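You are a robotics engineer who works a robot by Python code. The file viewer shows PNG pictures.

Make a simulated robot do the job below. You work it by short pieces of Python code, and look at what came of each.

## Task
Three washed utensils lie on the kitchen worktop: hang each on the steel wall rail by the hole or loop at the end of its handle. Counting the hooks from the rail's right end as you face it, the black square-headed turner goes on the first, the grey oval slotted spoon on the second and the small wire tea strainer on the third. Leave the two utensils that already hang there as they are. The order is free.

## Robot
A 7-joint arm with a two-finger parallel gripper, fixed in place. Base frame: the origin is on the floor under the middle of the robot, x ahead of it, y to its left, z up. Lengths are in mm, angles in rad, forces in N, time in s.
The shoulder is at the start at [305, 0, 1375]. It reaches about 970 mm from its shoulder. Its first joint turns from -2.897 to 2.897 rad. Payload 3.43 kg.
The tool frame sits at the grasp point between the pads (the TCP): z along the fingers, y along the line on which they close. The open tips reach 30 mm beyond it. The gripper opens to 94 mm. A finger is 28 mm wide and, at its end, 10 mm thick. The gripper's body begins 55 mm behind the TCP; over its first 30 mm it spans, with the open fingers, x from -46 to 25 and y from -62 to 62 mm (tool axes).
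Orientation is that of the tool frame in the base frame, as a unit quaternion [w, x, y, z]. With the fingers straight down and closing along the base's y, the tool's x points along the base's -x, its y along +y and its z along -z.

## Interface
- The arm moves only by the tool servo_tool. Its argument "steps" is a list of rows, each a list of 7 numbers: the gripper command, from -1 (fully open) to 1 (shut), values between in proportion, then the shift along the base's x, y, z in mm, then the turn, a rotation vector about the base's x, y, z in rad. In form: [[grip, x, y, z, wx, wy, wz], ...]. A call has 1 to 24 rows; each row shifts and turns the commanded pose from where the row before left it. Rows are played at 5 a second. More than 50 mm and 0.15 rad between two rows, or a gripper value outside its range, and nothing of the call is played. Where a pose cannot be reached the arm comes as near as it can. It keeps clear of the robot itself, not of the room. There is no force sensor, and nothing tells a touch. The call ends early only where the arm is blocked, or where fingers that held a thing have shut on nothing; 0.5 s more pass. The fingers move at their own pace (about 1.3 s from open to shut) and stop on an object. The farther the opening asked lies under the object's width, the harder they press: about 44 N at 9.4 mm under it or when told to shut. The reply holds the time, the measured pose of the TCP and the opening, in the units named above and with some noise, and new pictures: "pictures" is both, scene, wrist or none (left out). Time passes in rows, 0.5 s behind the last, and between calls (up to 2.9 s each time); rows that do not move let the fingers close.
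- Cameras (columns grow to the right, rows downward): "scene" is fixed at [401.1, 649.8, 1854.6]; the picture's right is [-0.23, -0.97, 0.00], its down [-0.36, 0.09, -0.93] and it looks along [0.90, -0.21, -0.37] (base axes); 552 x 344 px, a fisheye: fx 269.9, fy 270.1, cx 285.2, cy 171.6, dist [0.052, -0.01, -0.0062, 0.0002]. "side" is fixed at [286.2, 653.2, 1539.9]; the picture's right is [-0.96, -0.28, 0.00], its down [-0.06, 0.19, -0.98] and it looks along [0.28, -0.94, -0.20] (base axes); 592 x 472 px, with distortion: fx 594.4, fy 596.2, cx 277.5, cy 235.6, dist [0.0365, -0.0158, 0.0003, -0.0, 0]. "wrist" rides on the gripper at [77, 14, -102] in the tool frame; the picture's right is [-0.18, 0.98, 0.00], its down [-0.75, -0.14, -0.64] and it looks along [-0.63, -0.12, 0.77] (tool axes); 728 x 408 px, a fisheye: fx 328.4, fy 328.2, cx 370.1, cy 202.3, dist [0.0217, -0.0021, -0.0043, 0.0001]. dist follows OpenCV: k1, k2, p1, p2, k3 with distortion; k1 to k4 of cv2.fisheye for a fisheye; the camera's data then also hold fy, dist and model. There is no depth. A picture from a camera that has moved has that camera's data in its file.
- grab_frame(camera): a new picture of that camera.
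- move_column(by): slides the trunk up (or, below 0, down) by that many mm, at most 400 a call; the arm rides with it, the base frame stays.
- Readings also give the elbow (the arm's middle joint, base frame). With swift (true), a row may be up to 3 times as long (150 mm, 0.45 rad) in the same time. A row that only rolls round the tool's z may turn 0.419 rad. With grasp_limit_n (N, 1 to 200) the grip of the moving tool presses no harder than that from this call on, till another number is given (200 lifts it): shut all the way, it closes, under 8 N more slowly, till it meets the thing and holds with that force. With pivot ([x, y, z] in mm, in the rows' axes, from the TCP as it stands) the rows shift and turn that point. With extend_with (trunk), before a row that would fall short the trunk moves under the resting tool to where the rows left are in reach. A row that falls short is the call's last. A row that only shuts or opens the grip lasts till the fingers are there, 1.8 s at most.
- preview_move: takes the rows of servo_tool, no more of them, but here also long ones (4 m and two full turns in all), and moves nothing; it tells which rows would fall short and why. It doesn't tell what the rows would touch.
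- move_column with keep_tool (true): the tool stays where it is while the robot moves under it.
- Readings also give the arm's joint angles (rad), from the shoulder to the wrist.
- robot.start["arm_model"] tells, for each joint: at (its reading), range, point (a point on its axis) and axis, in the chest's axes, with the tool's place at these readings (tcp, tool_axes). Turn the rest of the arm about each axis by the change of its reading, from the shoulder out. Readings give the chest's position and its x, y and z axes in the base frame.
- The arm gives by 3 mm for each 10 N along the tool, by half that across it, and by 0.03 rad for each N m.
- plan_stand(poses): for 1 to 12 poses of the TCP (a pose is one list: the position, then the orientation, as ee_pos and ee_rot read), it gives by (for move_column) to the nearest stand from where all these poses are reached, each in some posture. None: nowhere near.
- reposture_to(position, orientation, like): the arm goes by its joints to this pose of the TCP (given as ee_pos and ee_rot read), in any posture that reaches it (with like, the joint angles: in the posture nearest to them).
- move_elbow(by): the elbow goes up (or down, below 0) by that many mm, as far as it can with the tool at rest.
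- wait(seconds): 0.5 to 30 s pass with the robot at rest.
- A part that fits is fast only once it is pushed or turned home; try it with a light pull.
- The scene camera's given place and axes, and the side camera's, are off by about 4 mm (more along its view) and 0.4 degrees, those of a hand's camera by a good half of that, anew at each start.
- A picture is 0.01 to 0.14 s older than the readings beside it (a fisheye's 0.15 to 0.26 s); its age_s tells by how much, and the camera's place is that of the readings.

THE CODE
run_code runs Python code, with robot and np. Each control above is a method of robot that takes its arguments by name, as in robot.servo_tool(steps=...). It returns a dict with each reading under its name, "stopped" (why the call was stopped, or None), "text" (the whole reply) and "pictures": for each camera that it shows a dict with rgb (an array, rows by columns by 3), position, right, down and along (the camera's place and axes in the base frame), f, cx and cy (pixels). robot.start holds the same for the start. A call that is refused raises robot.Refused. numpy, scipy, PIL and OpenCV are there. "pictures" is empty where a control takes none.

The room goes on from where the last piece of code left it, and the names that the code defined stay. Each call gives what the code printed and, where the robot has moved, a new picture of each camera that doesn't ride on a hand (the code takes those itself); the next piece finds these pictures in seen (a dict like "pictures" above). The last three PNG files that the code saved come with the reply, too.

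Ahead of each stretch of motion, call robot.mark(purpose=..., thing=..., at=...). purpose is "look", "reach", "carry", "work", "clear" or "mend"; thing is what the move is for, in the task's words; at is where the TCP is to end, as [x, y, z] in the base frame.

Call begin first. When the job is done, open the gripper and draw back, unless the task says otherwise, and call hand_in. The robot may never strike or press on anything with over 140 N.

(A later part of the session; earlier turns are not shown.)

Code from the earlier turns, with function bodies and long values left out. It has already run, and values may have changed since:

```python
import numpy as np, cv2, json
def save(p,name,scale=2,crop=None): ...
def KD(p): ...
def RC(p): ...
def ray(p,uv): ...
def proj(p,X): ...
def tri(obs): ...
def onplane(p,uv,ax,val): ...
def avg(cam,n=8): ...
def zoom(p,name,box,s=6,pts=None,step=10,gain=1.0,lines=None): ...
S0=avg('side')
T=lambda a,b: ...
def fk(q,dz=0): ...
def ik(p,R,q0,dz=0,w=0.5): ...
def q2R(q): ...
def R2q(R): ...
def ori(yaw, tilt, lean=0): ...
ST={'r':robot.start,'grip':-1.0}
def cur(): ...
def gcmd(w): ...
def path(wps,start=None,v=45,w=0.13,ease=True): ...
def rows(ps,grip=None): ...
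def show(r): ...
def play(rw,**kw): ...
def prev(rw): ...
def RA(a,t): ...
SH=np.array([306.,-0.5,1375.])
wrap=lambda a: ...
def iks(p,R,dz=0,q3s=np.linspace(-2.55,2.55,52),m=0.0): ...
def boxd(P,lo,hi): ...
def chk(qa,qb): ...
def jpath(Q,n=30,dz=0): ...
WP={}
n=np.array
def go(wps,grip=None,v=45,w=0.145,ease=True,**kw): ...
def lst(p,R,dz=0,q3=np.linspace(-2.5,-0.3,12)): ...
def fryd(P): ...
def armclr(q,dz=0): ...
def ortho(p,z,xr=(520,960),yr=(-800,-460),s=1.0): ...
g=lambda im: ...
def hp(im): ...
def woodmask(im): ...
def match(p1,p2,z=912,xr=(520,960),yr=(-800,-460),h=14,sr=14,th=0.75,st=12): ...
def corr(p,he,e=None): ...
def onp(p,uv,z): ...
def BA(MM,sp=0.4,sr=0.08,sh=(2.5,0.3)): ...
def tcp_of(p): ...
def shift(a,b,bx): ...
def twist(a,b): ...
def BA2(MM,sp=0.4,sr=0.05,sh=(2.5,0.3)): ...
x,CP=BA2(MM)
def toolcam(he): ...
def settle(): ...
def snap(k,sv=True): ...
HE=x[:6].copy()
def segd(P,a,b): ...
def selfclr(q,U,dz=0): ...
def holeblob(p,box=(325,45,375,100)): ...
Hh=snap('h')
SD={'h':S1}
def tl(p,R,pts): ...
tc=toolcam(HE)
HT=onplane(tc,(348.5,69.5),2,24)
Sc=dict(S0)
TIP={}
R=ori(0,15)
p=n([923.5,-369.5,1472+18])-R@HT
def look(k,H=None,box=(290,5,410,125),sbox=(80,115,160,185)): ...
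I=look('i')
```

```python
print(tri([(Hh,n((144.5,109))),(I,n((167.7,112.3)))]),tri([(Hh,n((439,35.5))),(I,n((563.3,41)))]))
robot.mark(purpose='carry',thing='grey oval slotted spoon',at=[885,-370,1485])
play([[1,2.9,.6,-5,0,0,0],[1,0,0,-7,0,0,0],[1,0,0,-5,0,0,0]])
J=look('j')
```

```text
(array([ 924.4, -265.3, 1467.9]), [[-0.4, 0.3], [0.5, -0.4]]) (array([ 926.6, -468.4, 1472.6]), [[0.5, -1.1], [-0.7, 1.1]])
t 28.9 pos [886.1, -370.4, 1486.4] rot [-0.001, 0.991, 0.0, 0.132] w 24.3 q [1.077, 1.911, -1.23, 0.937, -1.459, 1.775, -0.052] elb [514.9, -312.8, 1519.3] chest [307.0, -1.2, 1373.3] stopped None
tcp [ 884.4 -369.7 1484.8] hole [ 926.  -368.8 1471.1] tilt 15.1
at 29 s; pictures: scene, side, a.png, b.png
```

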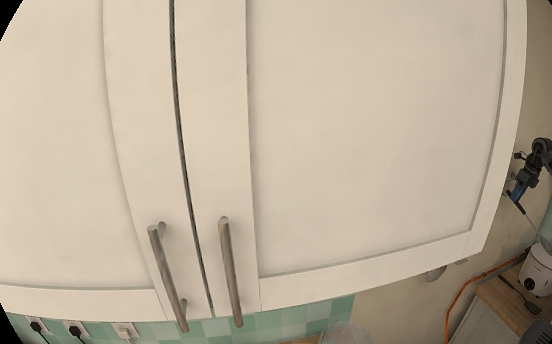

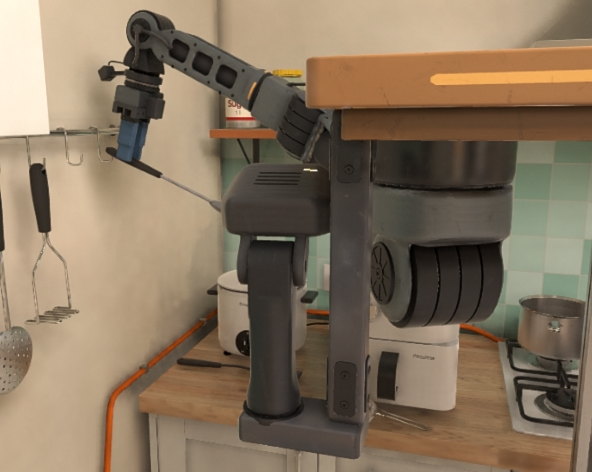

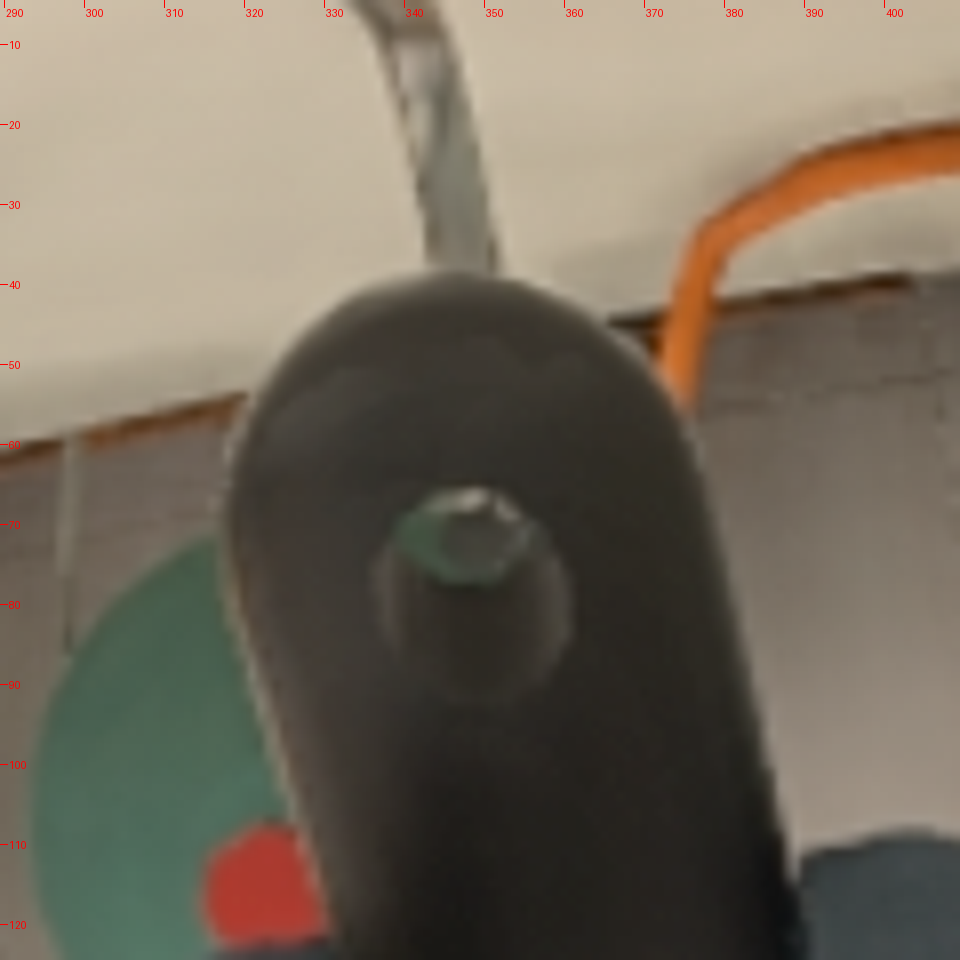

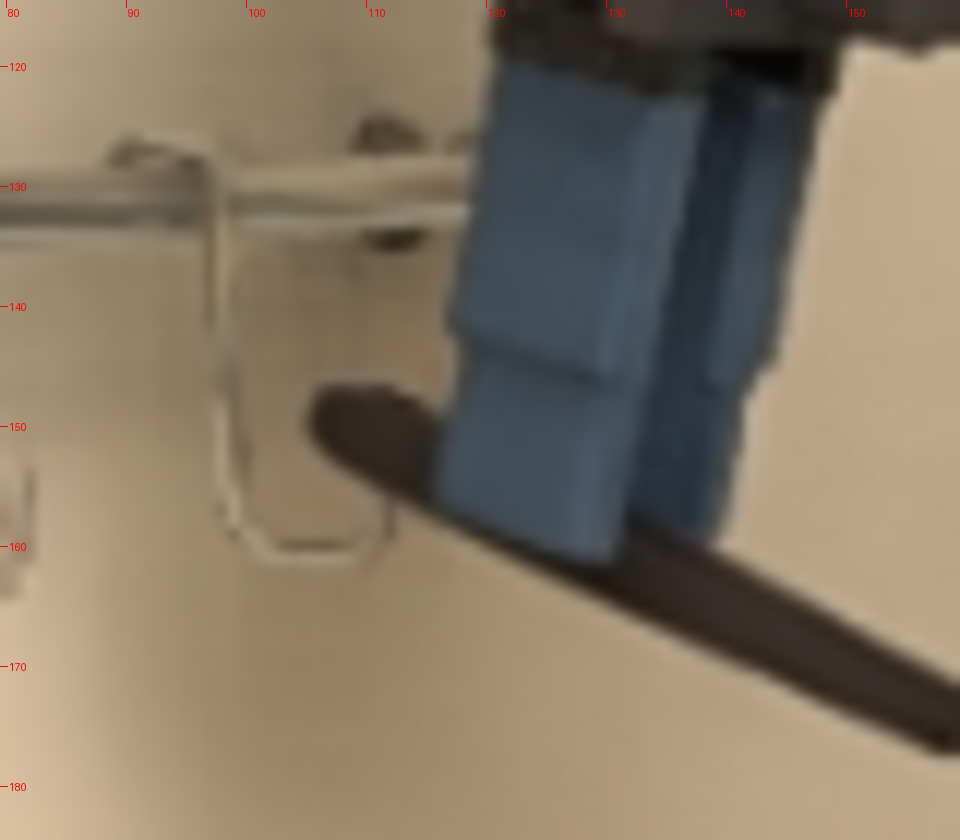

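```python
pJ,RJ=tcp_of(WP['j']);HT=onplane(tc,(348.3,71.6),2,20.5);print(HT,pJ+RJ@HT,onplane(J,(349.5,72),2,1472))
a,b=onplane(Sc,(105.3,149),1,-369),onplane(Sc,(161,175.5),1,-369);print(a,b,np.degrees(np.arctan2(a[2]-b[2],a[0]-b[0])))
print([(onplane(I,uv,1,-468.4)-[926.6,0,1472.6])[[0,2]].round(1) for uv in [(563.3,41),(555,40),(549,39),(546,33),(544,26),(542,10)]])
print([(onplane(I,uv,1,-268)-[925,0,1472])[[0,2]].round(1) for uv in [(167.7,112.3),(180,106.5),(183,101),(182.5,92),(177,72),(174,64),(169,60.5),(155,62.5)]])
th=np.linspace(0,np.pi/2,15)
WIRE=np.vstack([np.c_[np.zeros(20),np.linspace(0,-11,20)],np.c_[8-8*np.cos(th),-11-8*np.sin(th)],np.c_[np.linspace(8,20,20),np.full(20,-19)],np.c_[20+8*np.sin(th),-11-8*np.cos(th)],np.c_[np.full(20,28),np.linspace(-11,30,20)]])
def clr(c,pitch,Lh=11,t=11,e=13.5):
    a=np.radians(pitch);u=n([np.cos(a),np.sin(a)]);v=n([-np.sin(a),np.cos(a)]);P=np.c_[(WIRE-c)@u,(WIRE-c)@v]
    return min(boxd(P,(Lh/2,-t/2),(e,t/2)).min(),boxd(P,(-100,-t/2),(-Lh/2,t/2)).min())-1.85
for pit in (15,20,25,30,40,50,60,70,80,90):
    best=max((clr(n([x,z]),pit),x,z) for x in np.arange(-2,15,.5) for z in np.arange(-22,-6,.5));print(pit,np.round(best,1))
```

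```text
[36.8 -0.6 20.5] [ 925.26243114 -369.01825728 1474.58007062] [ 925.  -369.1 1472. ]
[ 936.9 -369.  1473.5] [ 820.1 -369.  1425.8] 22.21463358393933
[array([0.5, 0.9]), array([ 1.1, -7.7]), array([  1.7, -14.3]), array([  5. , -17.2]), array([  8.7, -18.7]), array([ 17.3, -19. ])]
[array([-0.7, -0.1]), array([  0.1, -12.6]), array([  2.7, -16.9]), array([  7.9, -18.7]), array([ 20.2, -18.1]), array([ 25.2, -17. ]), array([ 27.6, -12.9]), array([27.4,  0.1])]
15 [  2.5   0.5 -10.5]
20 [  2.4   1.  -11.5]
25 [  2.    1.5 -12.5]
30 [  1.9   2.  -13. ]
40 [  1.7   3.  -14.5]
50 [  1.7   4.5 -16. ]
60 [  1.9   6.  -17. ]
70 [  2.4   7.5 -18. ]
80 [  2.8   9.5 -18.5]
90 [  3.6  14.5 -19. ]
at 29 s; pictures: none, as the robot has not moved
```

```python
PP=n([[18,.6,-9],[24,1.3,-12.2],[32,2.2,-13.4],[40,3.1,-14.6],[48,4.3,-15.7],[56,5.5,-16.6],[64,6.7,-17.4],[72,8.2,-18.2],[80,10.2,-19],[88,13,-20.5]])
def thread(H,tip,pitch0,seq,grip=1,**kw):
    # seq: list of (pitch, dx, dz) of hole centre relative to the tip
    p,R=tcp_of(robot.grab_frame(camera='wrist')['pictures']['wrist']);h=p+R@H;pv=R@H;rw=[];pt=pitch0
    for a,dx,dz in seq:
        t=n(tip)+[dx,0,dz];rw.append([grip]+[float(v) for v in t-h]+[0,float(-np.radians(a-pt)),0]);h=t;pt=a
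    return play(rw,pivot=[float(v) for v in pv],**kw)
def seg(angs): return [(a,np.interp(a,PP[:,0],PP[:,1]),np.interp(a,PP[:,0],PP[:,2])) for a in angs]
T2=n([925.3,-369.1,1472])
robot.mark(purpose='carry',thing='grey oval slotted spoon',at=[912,-370,1419])
thread(HT,T2,22,[(20,.1,-1),(18,.3,-5)]+seg([18,21,25,29,33,37,41,45,48]))
K=look('k',sbox=(80,120,180,220))
```

```text
t 32.0 pos [890.2, -370.5, 1448.3] rot [0.0, 0.937, 0.002, 0.35] w 24.3 q [1.332, 1.7, -1.121, 1.433, -1.595, 1.325, 0.134] elb [431.5, -377.2, 1442.8] chest [306.8, -1.3, 1373.4] stopped None
tcp [ 888.6 -370.5 1447.6] hole [ 929.8 -369.8 1456.2] tilt 41.0
at 32 s; pictures: scene, side, a.png, b.png
```

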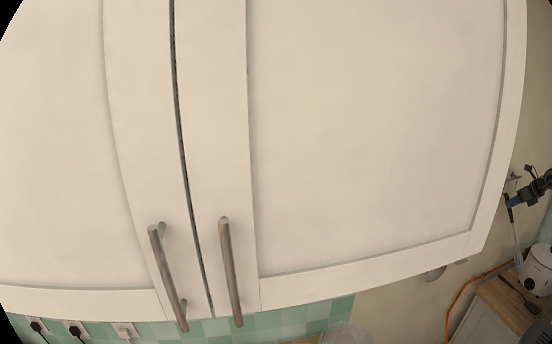

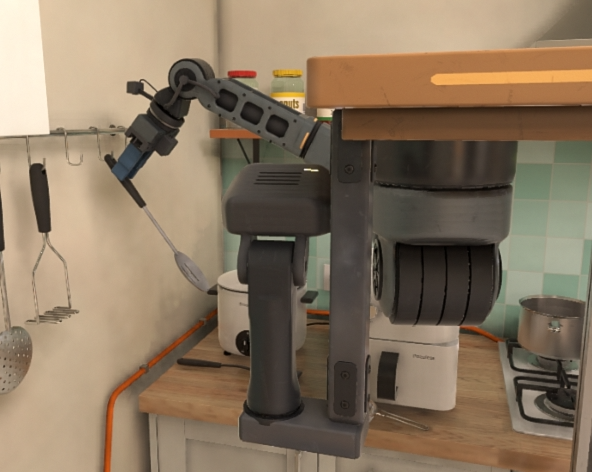

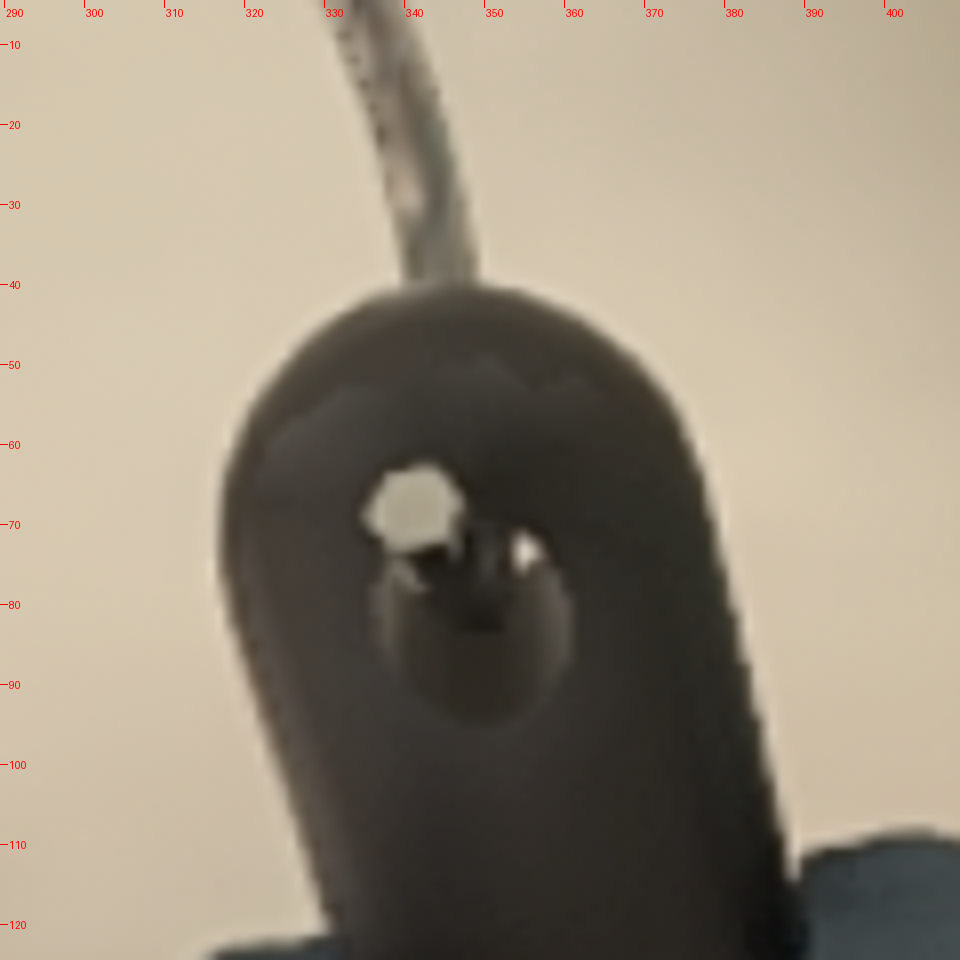

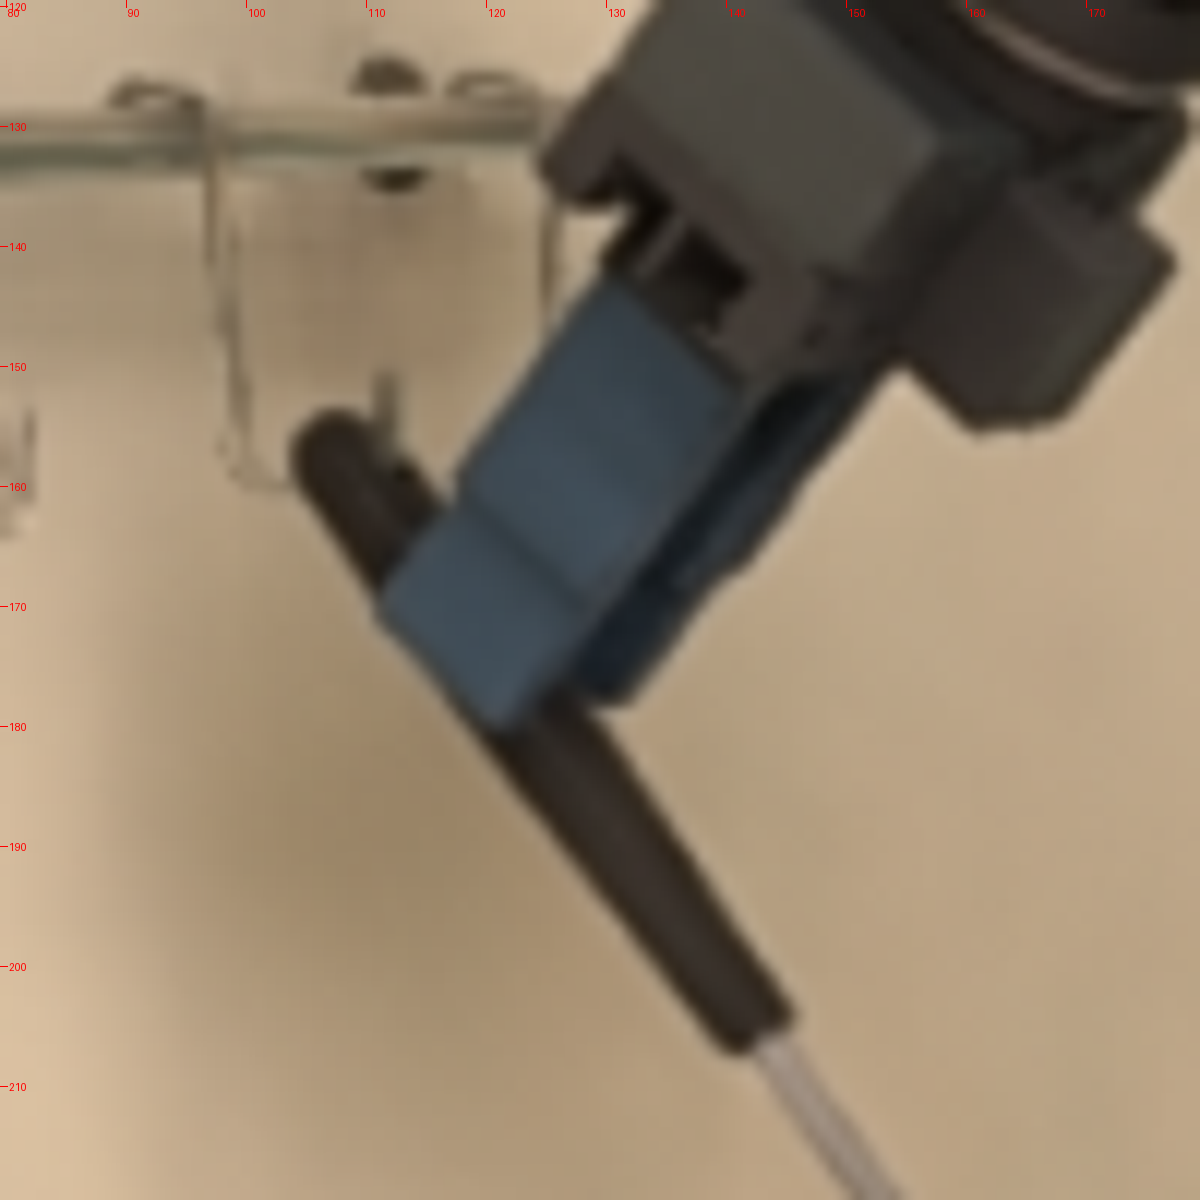

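```python
a,b=onplane(Sc,(105.3,154.5),1,-369),onplane(Sc,(143,205.8),1,-369);pit=np.degrees(np.arctan2(a[2]-b[2],a[0]-b[0]));print(pit)
print(tri([(J,n((349.5,72))),(K,n((341.3,68.2))),(Hh,n((267.7,67.8)))]))
HT=onplane(tc,(348.2,72.8),2,18.7)
thread(HT,T2,pit,seg([55,60,65,70,75,80,85,88]))
L=look('l',sbox=(70,120,170,220))
```

```text
51.74628083922349
(array([ 924.8, -369.1, 1471.7]), [[0.1, 0.3], [-1.5, -0.7], [0.8, 0.1]])
t 34.5 pos [912.9, -369.1, 1422.4] rot [0.002, 0.783, -0.001, 0.622] w 24.3 q [1.428, 1.33, -1.07, 1.723, -2.025, 0.766, 0.23] elb [398.0, -387.1, 1297.9] chest [306.6, -0.7, 1376.1] stopped None
tcp [ 912.8 -370.2 1420.3] hole [ 939.2 -369.7 1452.2] tilt 77.3
at 35 s; pictures: scene, side, a.png, b.png
```

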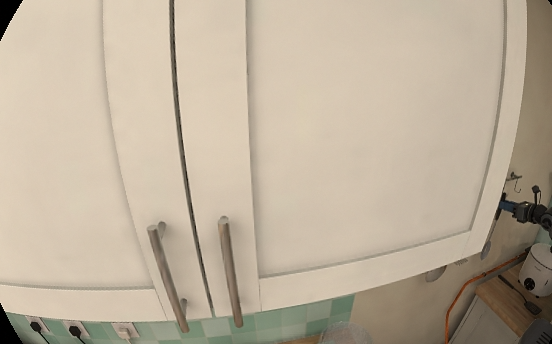

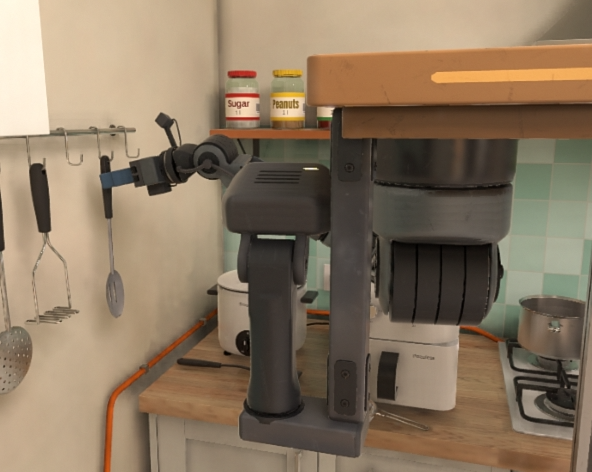

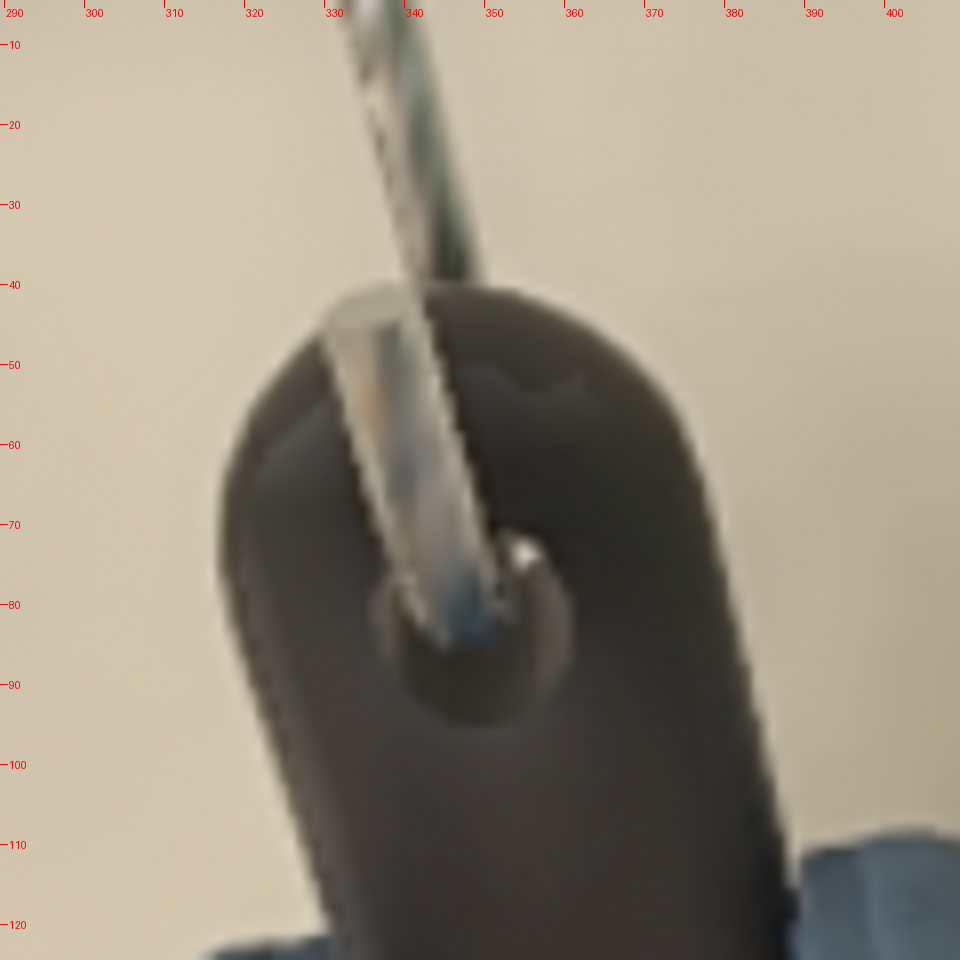

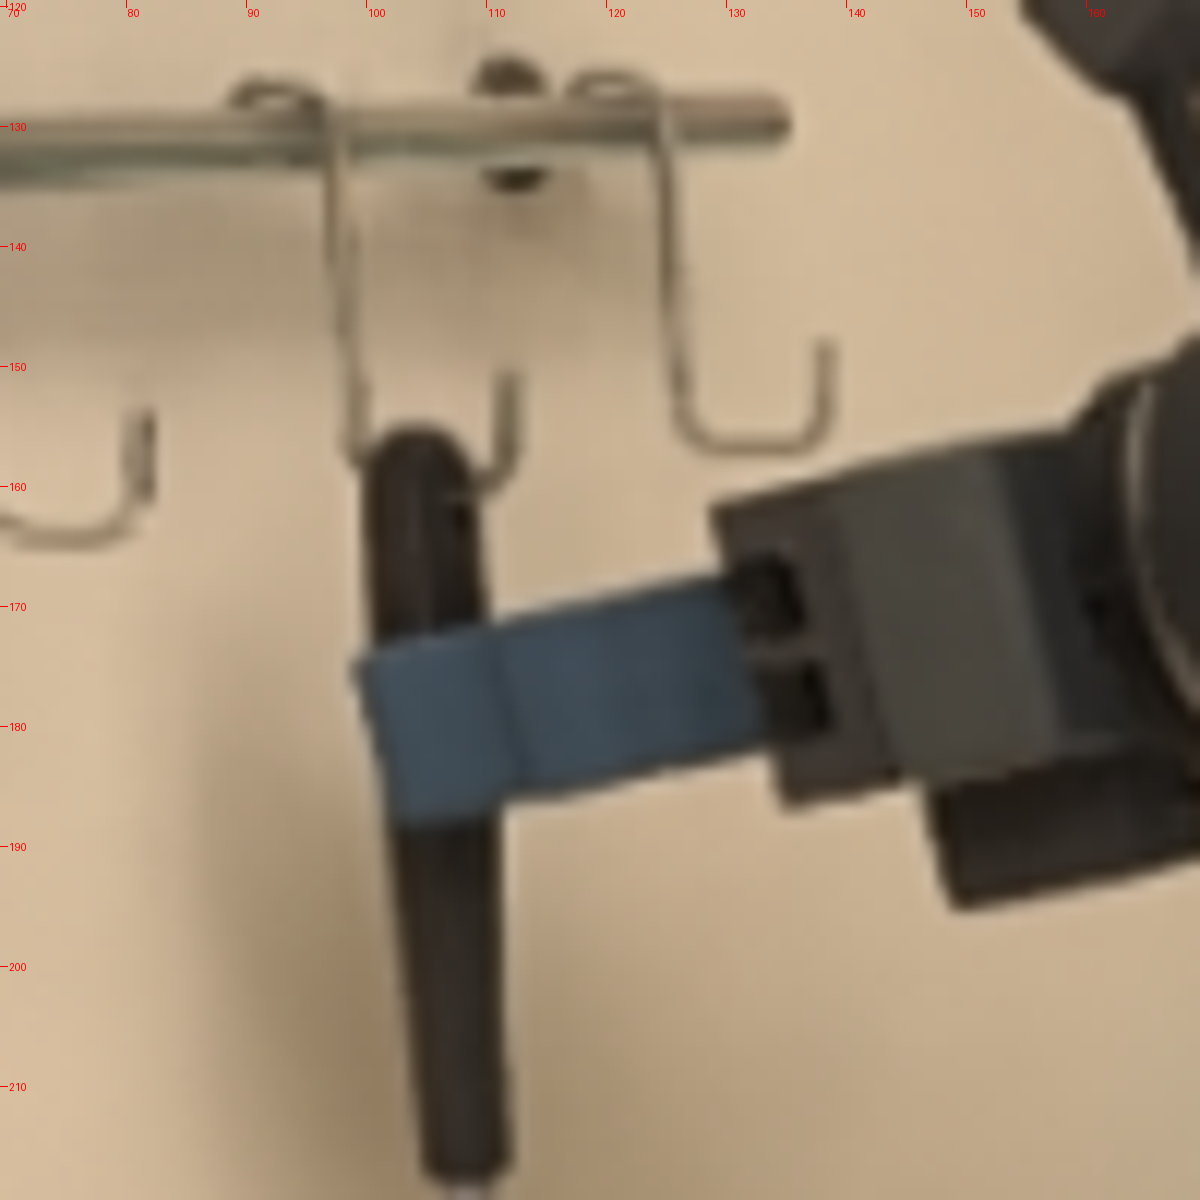

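```python
print('knob',tri([(CP['a'],n((571.5,37.5))),(CP['b'],n((283,24.5))),(I,n((541.5,110)))]))
print('lid knob',tri([(Hh,n((628,162))),(I,n((651,127)))]))
for z in (1090,1110): print([onplane(Hh,uv,2,z) for uv in [(562,170),(610,96),(657,155),(607,221)]])
print([onplane(CP['b'],uv,2,935) for uv in [(215,5),(235,16),(260,20),(305,5)]])
print('hole',tri([(CP['b'],n((200.3,83.2))),(I,n((515.8,35.8))),(Sc,n((181.5,359)))]))
print('hs',tri([(CP['b'],n((261.5,64.5))),(CP['a'],n((532,15))),(I,n((519,86))),(Sc,n((220,364.7)))]))
print([onplane(Sc,uv,1,y) for uv,y in [((177,360),-664),((183,357.7),-663),((183,364),-663),((200,359),-659),((200,366),-659),((220,362.3),-655.5),((220,367.2),-655.5),((235,365.3),-652),((248,368),-650)]])
for a,b in [(20,12),(20,15),(20,18),(20,21),(25,12),(25,15),(28,12),(15,22)]:
    R=ori(-4,a,-b);p=n([849,-656.6,922])-30*R[:,2];W=p-205*R[:,2];print(a,b,np.hypot(*(W-SH)[:2]).round(),robot.plan_stand(poses=[list(p)+R2q(R)])['text'])
```

```text
knob (array([ 783.7, -699.2,  947.1]), [[-0.4, 0.3], [-0.5, -1.1], [-0.4, 0.0]])
lid knob (array([ 784.7, -845.6, 1142.8]), [[0.0, -0.0], [-0.0, 0.0]])
[array([ 774.3, -727.8, 1090. ]), array([ 905.5, -851.3, 1090. ]), array([ 783.3, -973.3, 1090. ]), array([ 661.4, -834. , 1090. ])]
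[array([ 777.9, -717.6, 1110. ]), array([ 904.5, -836.7, 1110. ]), array([ 786.5, -954.3, 1110. ]), array([ 669., -820., 1110.])]
[array([ 896.2, -784.1,  935. ]), array([ 862.2, -747.8,  935. ]), array([ 821.4, -724.1,  935. ]), array([ 748.8, -724.8,  935. ])]
hole (array([ 942.7, -662.8,  921.3]), [[2.3, -1.2], [0.8, 1.4], [-2.9, -0.4]])
hs (array([ 833.5, -659.3,  919.4]), [[1.0, -1.7], [0.7, 1.1], [-0.2, 0.9], [-2.6, 0.0]])
[array([ 948.1, -664. ,  916.4]), array([ 930.3, -663. ,  925.2]), array([ 930.9, -663. ,  907.9]), array([ 881. , -659. ,  929.2]), array([ 881.5, -659. ,  910.3]), array([ 824.9, -655.5,  928.6]), array([ 825.1, -655.5,  915.5]), array([ 783.4, -652. ,  927.2]), array([ 748.4, -650. ,  925.3])]
20 12 763.0 by: None
20 15 755.0 by: None
20 18 747.0 by: None
20 21 739.0 by: None
25 12 752.0 by: None
25 15 744.0 by: None
28 12 746.0 by: None
15 22 748.0 by: None
at 35 s; pictures: scene, side
```

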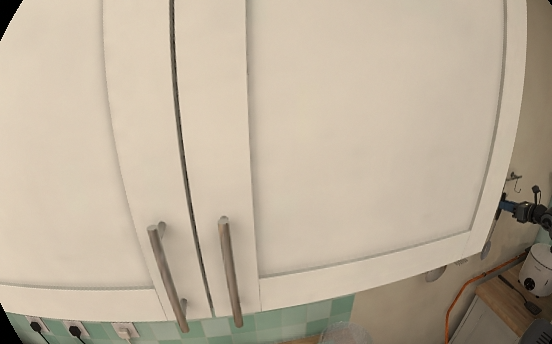

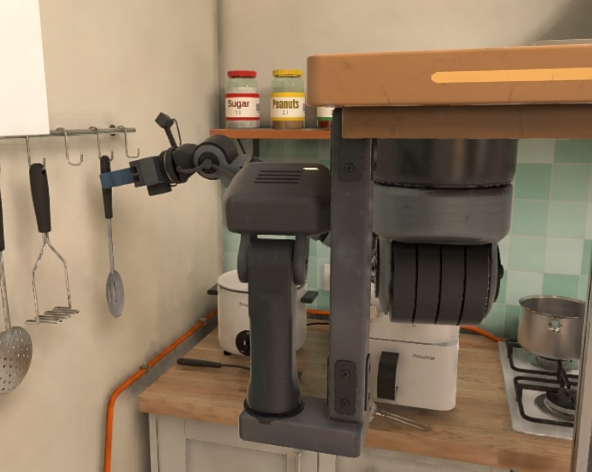

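```python
def pv(wps):
    return robot.preview_move(steps=rows([cur()]+[(n(p,float),R) for p,R in wps]))['text']
for a,b in [(20,12),(20,15),(20,18),(20,21),(25,20),(30,20),(35,20)]:
    R=ori(-4,a,-b);p=n([849,-656.6,922])-30*R[:,2];W=p-205*R[:,2]
    print(a,b,np.hypot(*(W-SH)[:2]).round(),robot.plan_stand(poses=[list(p)+R2q(R)])['text'],pv([((780,-420,1350),ori(0,50)),(p+[0,0,230],R)])[:200])
```

```text
20 12 763.0 by: None every row is in reach
20 15 755.0 by: None every row is in reach
20 18 747.0 by: None every row is in reach
20 21 739.0 by: None every row is in reach
25 20 731.0 by: None every row is in reach
30 20 721.0 by: -200.0 every row is in reach
35 20 713.0 by: -200.0 every row is in reach
at 35 s; pictures: scene, side
```

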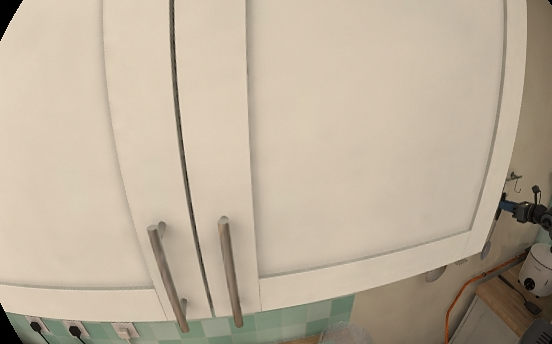

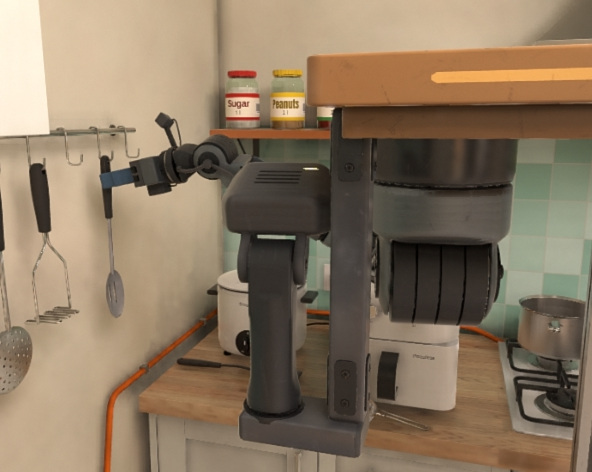

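```python
robot.mark(purpose='clear',thing='grey oval slotted spoon',at=[850,-372,1425])
G=gcmd(48)
play([[1,0,0,-1.5,0,0,0],[G,0,0,0,0,0,0],[G,-20,0,4,0,0,0],[G,-35,0,4,0,0,0]])
robot.mark(purpose='reach',thing='black square-headed turner',at=[862,-656,945])
r=go([((810,-440,1380),ori(-2,62,-3)),((805,-590,1270),ori(-4,50,-8))],v=42)
r=robot.move_column(by=-240);ST['r']=r;show(r)
M=snap('m');SD['m']=avg('side');zoom(SD['m'],'b.png',(60,115,160,185),10)
```

```text
t 36.7 pos [859.4, -368.9, 1427.5] rot [0.002, 0.78, -0.001, 0.626] w 48.1 q [1.539, 1.299, -1.049, 1.861, -1.998, 0.81, 0.243] elb [352.1, -391.1, 1284.3] chest [306.6, -0.5, 1376.1] stopped None
t 38.9 pos [802.2, -590.5, 1269.6] rot [0.074, 0.905, 0.002, 0.419] w 48.1 q [1.576, 1.377, -1.197, 1.274, -1.684, 0.998, -0.415] elb [339.0, -397.4, 1309.8] chest [307.1, -2.2, 1372.8] stopped None
t 42.6 pos [804.5, -590.1, 1031.5] rot [0.074, 0.905, 0.002, 0.419] w 48.1 q [1.574, 1.377, -1.194, 1.272, -1.688, 1.0, -0.415] elb [339.5, -397.5, 1069.0] chest [307.0, -2.5, 1134.6] stopped None
at 43 s; pictures: scene, side, w.png, b.png
```

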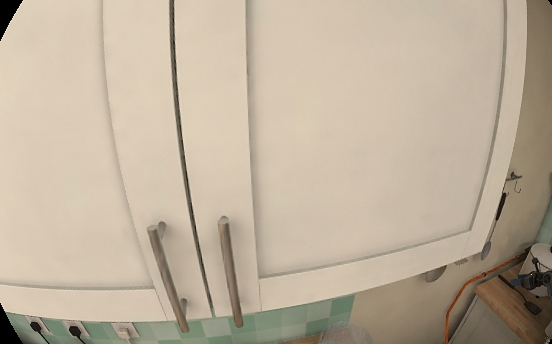

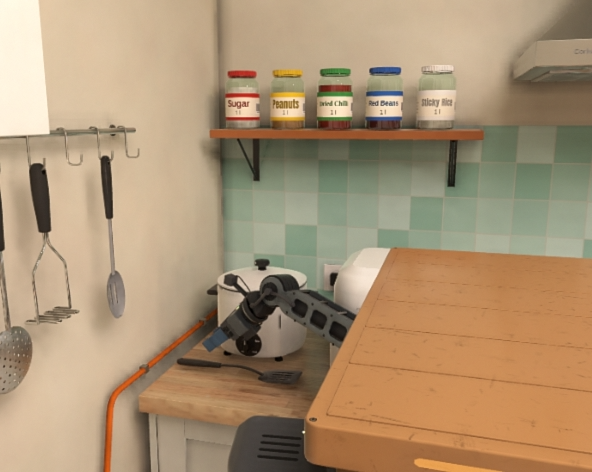

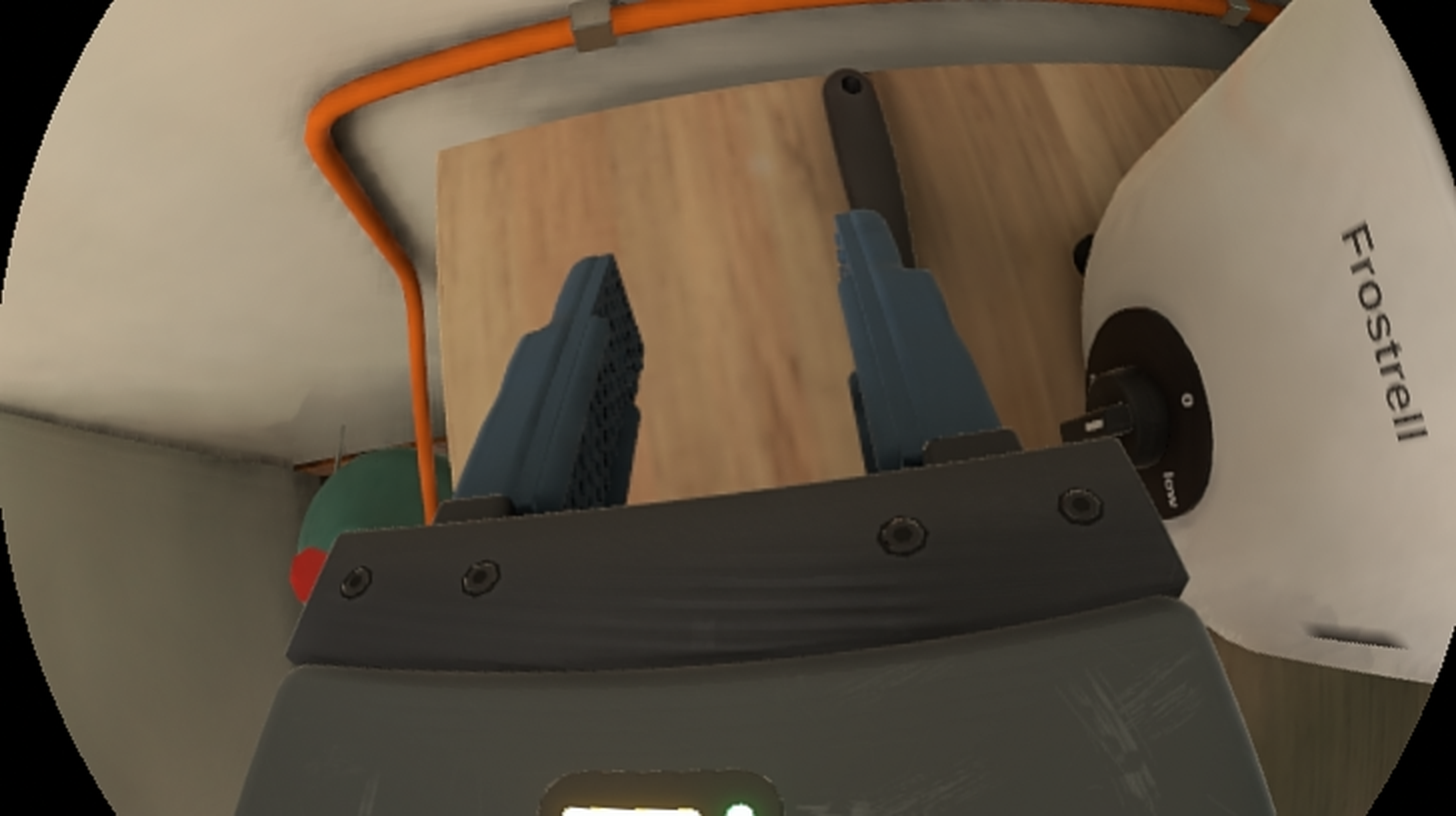

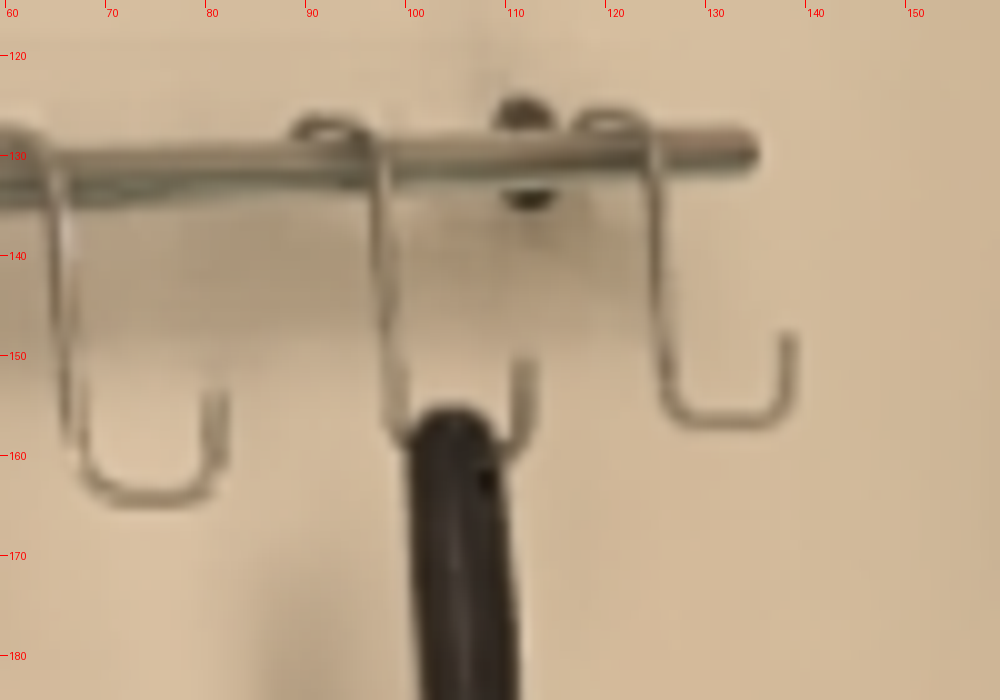

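```python
print(armclr(ST['r']['joint angles'],-240),fk(n(ST['r']['joint angles']),-240)[2].round())
zoom(M,'a.png',(395,25,475,140),9,gain=1.7);zoom(SD['m'],'b.png',(160,235,400,405),6,gain=1.3,step=20)
print('hole',tri([(CP['b'],n((200.3,83.2))),(I,n((515.8,35.8))),(M,n((425.5,42)))]))
print([onplane(M,uv,2,920) for uv in [(412,47),(437,47),(417,75),(446,75),(425,104),(453,104)]])
print('knob',tri([(CP['a'],n((571.5,37.5))),(M,n((531,217)))]),'cooker',tri([(CP['a'],n((638,77))),(M,n((678,318)))]))
print([onplane(tc,uv,0,25) for uv in [(170,266),(557,219),(143,328),(594,290),(118,407),(638,407)]])
```

```text
{'fryer': -4, 'wrist': array([ 647., -563., 1162.])} [[ 306.   -0. 1235.]
 [ 306.   -0. 1135.]
 [ 306. -119. 1111.]
 [ 341. -399. 1071.]
 [ 432. -475. 1092.]
 [ 647. -563. 1162.]
 [ 701. -572. 1118.]]
hole (array([ 946.3, -663.6,  920.1]), [[0.9, -0.9], [0.8, -0.3], [-3.3, -0.7]])
[array([ 941.1, -653.3,  920. ]), array([ 938.7, -675.3,  920. ]), array([ 911.7, -651. ,  920. ]), array([ 908.9, -675.5,  920. ]), array([ 884. , -651.3,  920. ]), array([ 881.2, -674.2,  920. ])]
knob (array([ 779.8, -691.9,  961.7]), [[0.8, 0.2], [-1.9, -0.4]]) cooker (array([ 703.5, -745.2, 1025.1]), [[0.5, -0.3], [-1.4, 0.8]])
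[array([ 25. , -44. , -59.9]), array([ 25. ,  46.2, -58.4]), array([ 25. , -43.6, -78. ]), array([ 25. ,  46.5, -76.8]), array([ 25. , -42.5, -96.9]), array([ 25. ,  46.3, -98.9])]
at 43 s; pictures: a.png, b.png
```

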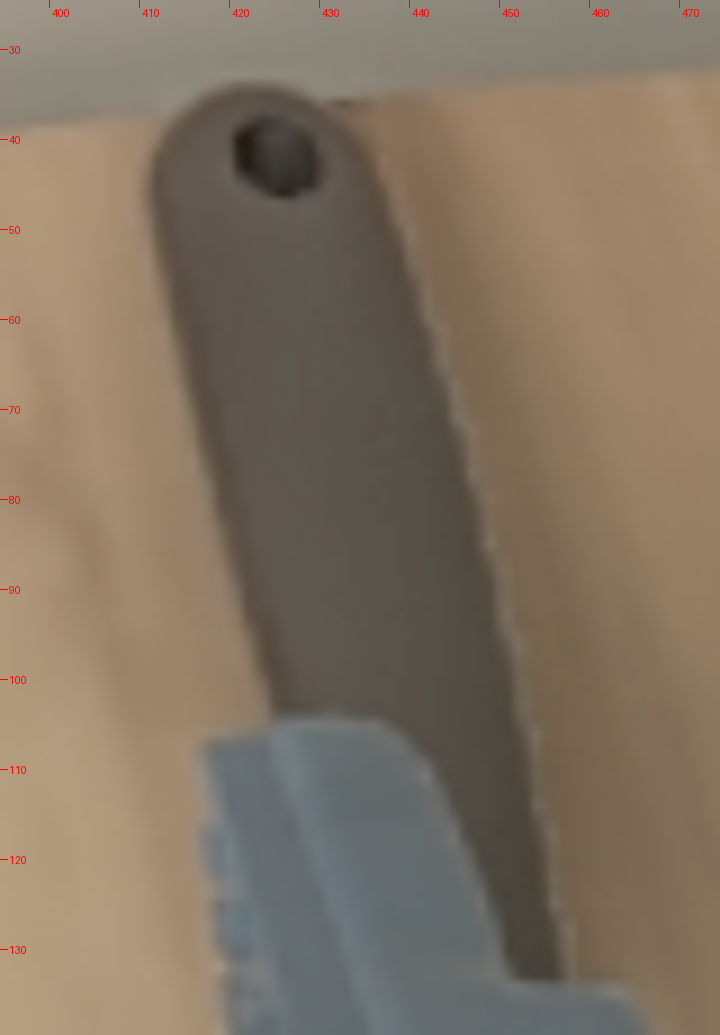

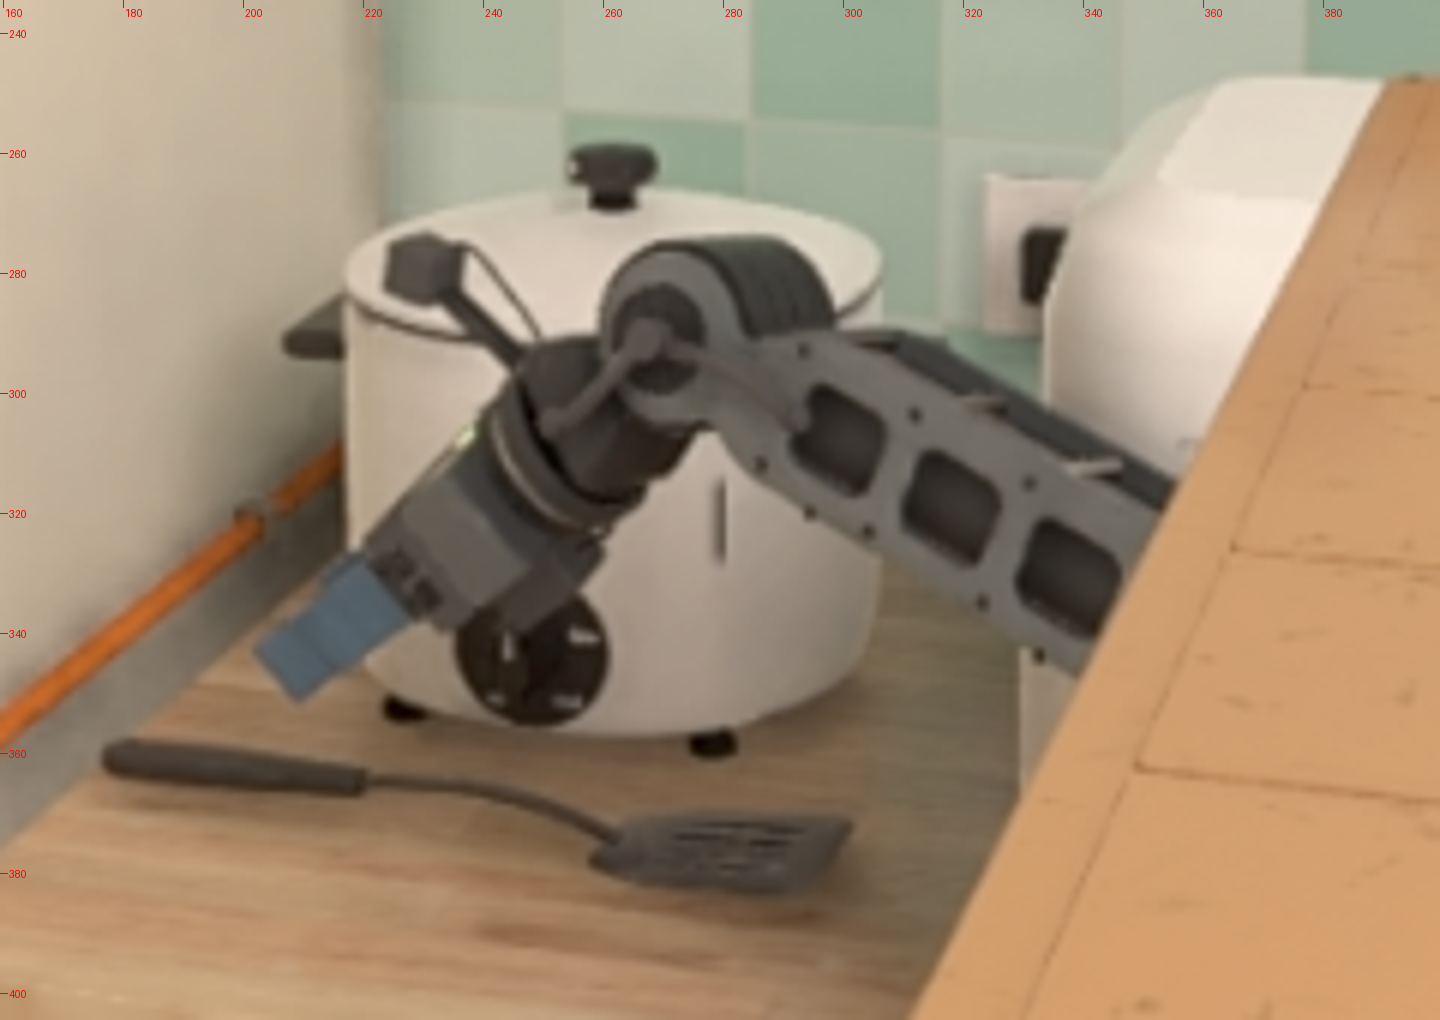

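```python
def pclr(ps,q3,dz):
    out=[]
    for p,R in ps:
        s=[q for q,e in iks(p,R,dz,[q3]) if q[1]>0 and q[4]<0]
        out.append(armclr(s[0],dz)['fryer'] if s else None)
    return out
Rg=ori(-3,43,-7);Fg=n([880,-662.3,922.3]);pg=Fg-30*Rg[:,2]
wps=[((835,-605,1010),ori(-3,46,-7)),(pg+[-8,6,28],Rg)]
ps=path(wps,v=25,w=.06)
for q3 in (-1.0,-1.2,-1.5): print(pclr(ps+[(pg,Rg)],q3,-240))
robot.mark(purpose='reach',thing='black square-headed turner',at=pg.round().tolist())
r=go(wps,grip=gcmd(35),v=25,w=.06)
N=snap('n');zoom(N,'a.png',(290,0,450,200),6,gain=1.7);SD['n']=avg('side');zoom(SD['n'],'b.png',(160,270,320,400),8,gain=1.3,step=20)
```

```text
[4, 8, 15, 19, 23, 28, 31, 46]
[-4, 0, 6, 11, 15, 21, 25, 41]
[-9, -5, 0, 4, 9, 16, 20, 37]
t 44.8 pos [850.5, -652.8, 970.4] rot [0.066, 0.929, -0.005, 0.364] w 35.4 q [1.276, 1.431, -1.171, 0.649, -1.583, 1.031, -0.756] elb [454.7, -374.8, 1095.8] chest [307.1, -2.5, 1134.6] stopped None
at 45 s; pictures: scene, side, w.png, a.png, b.png
```

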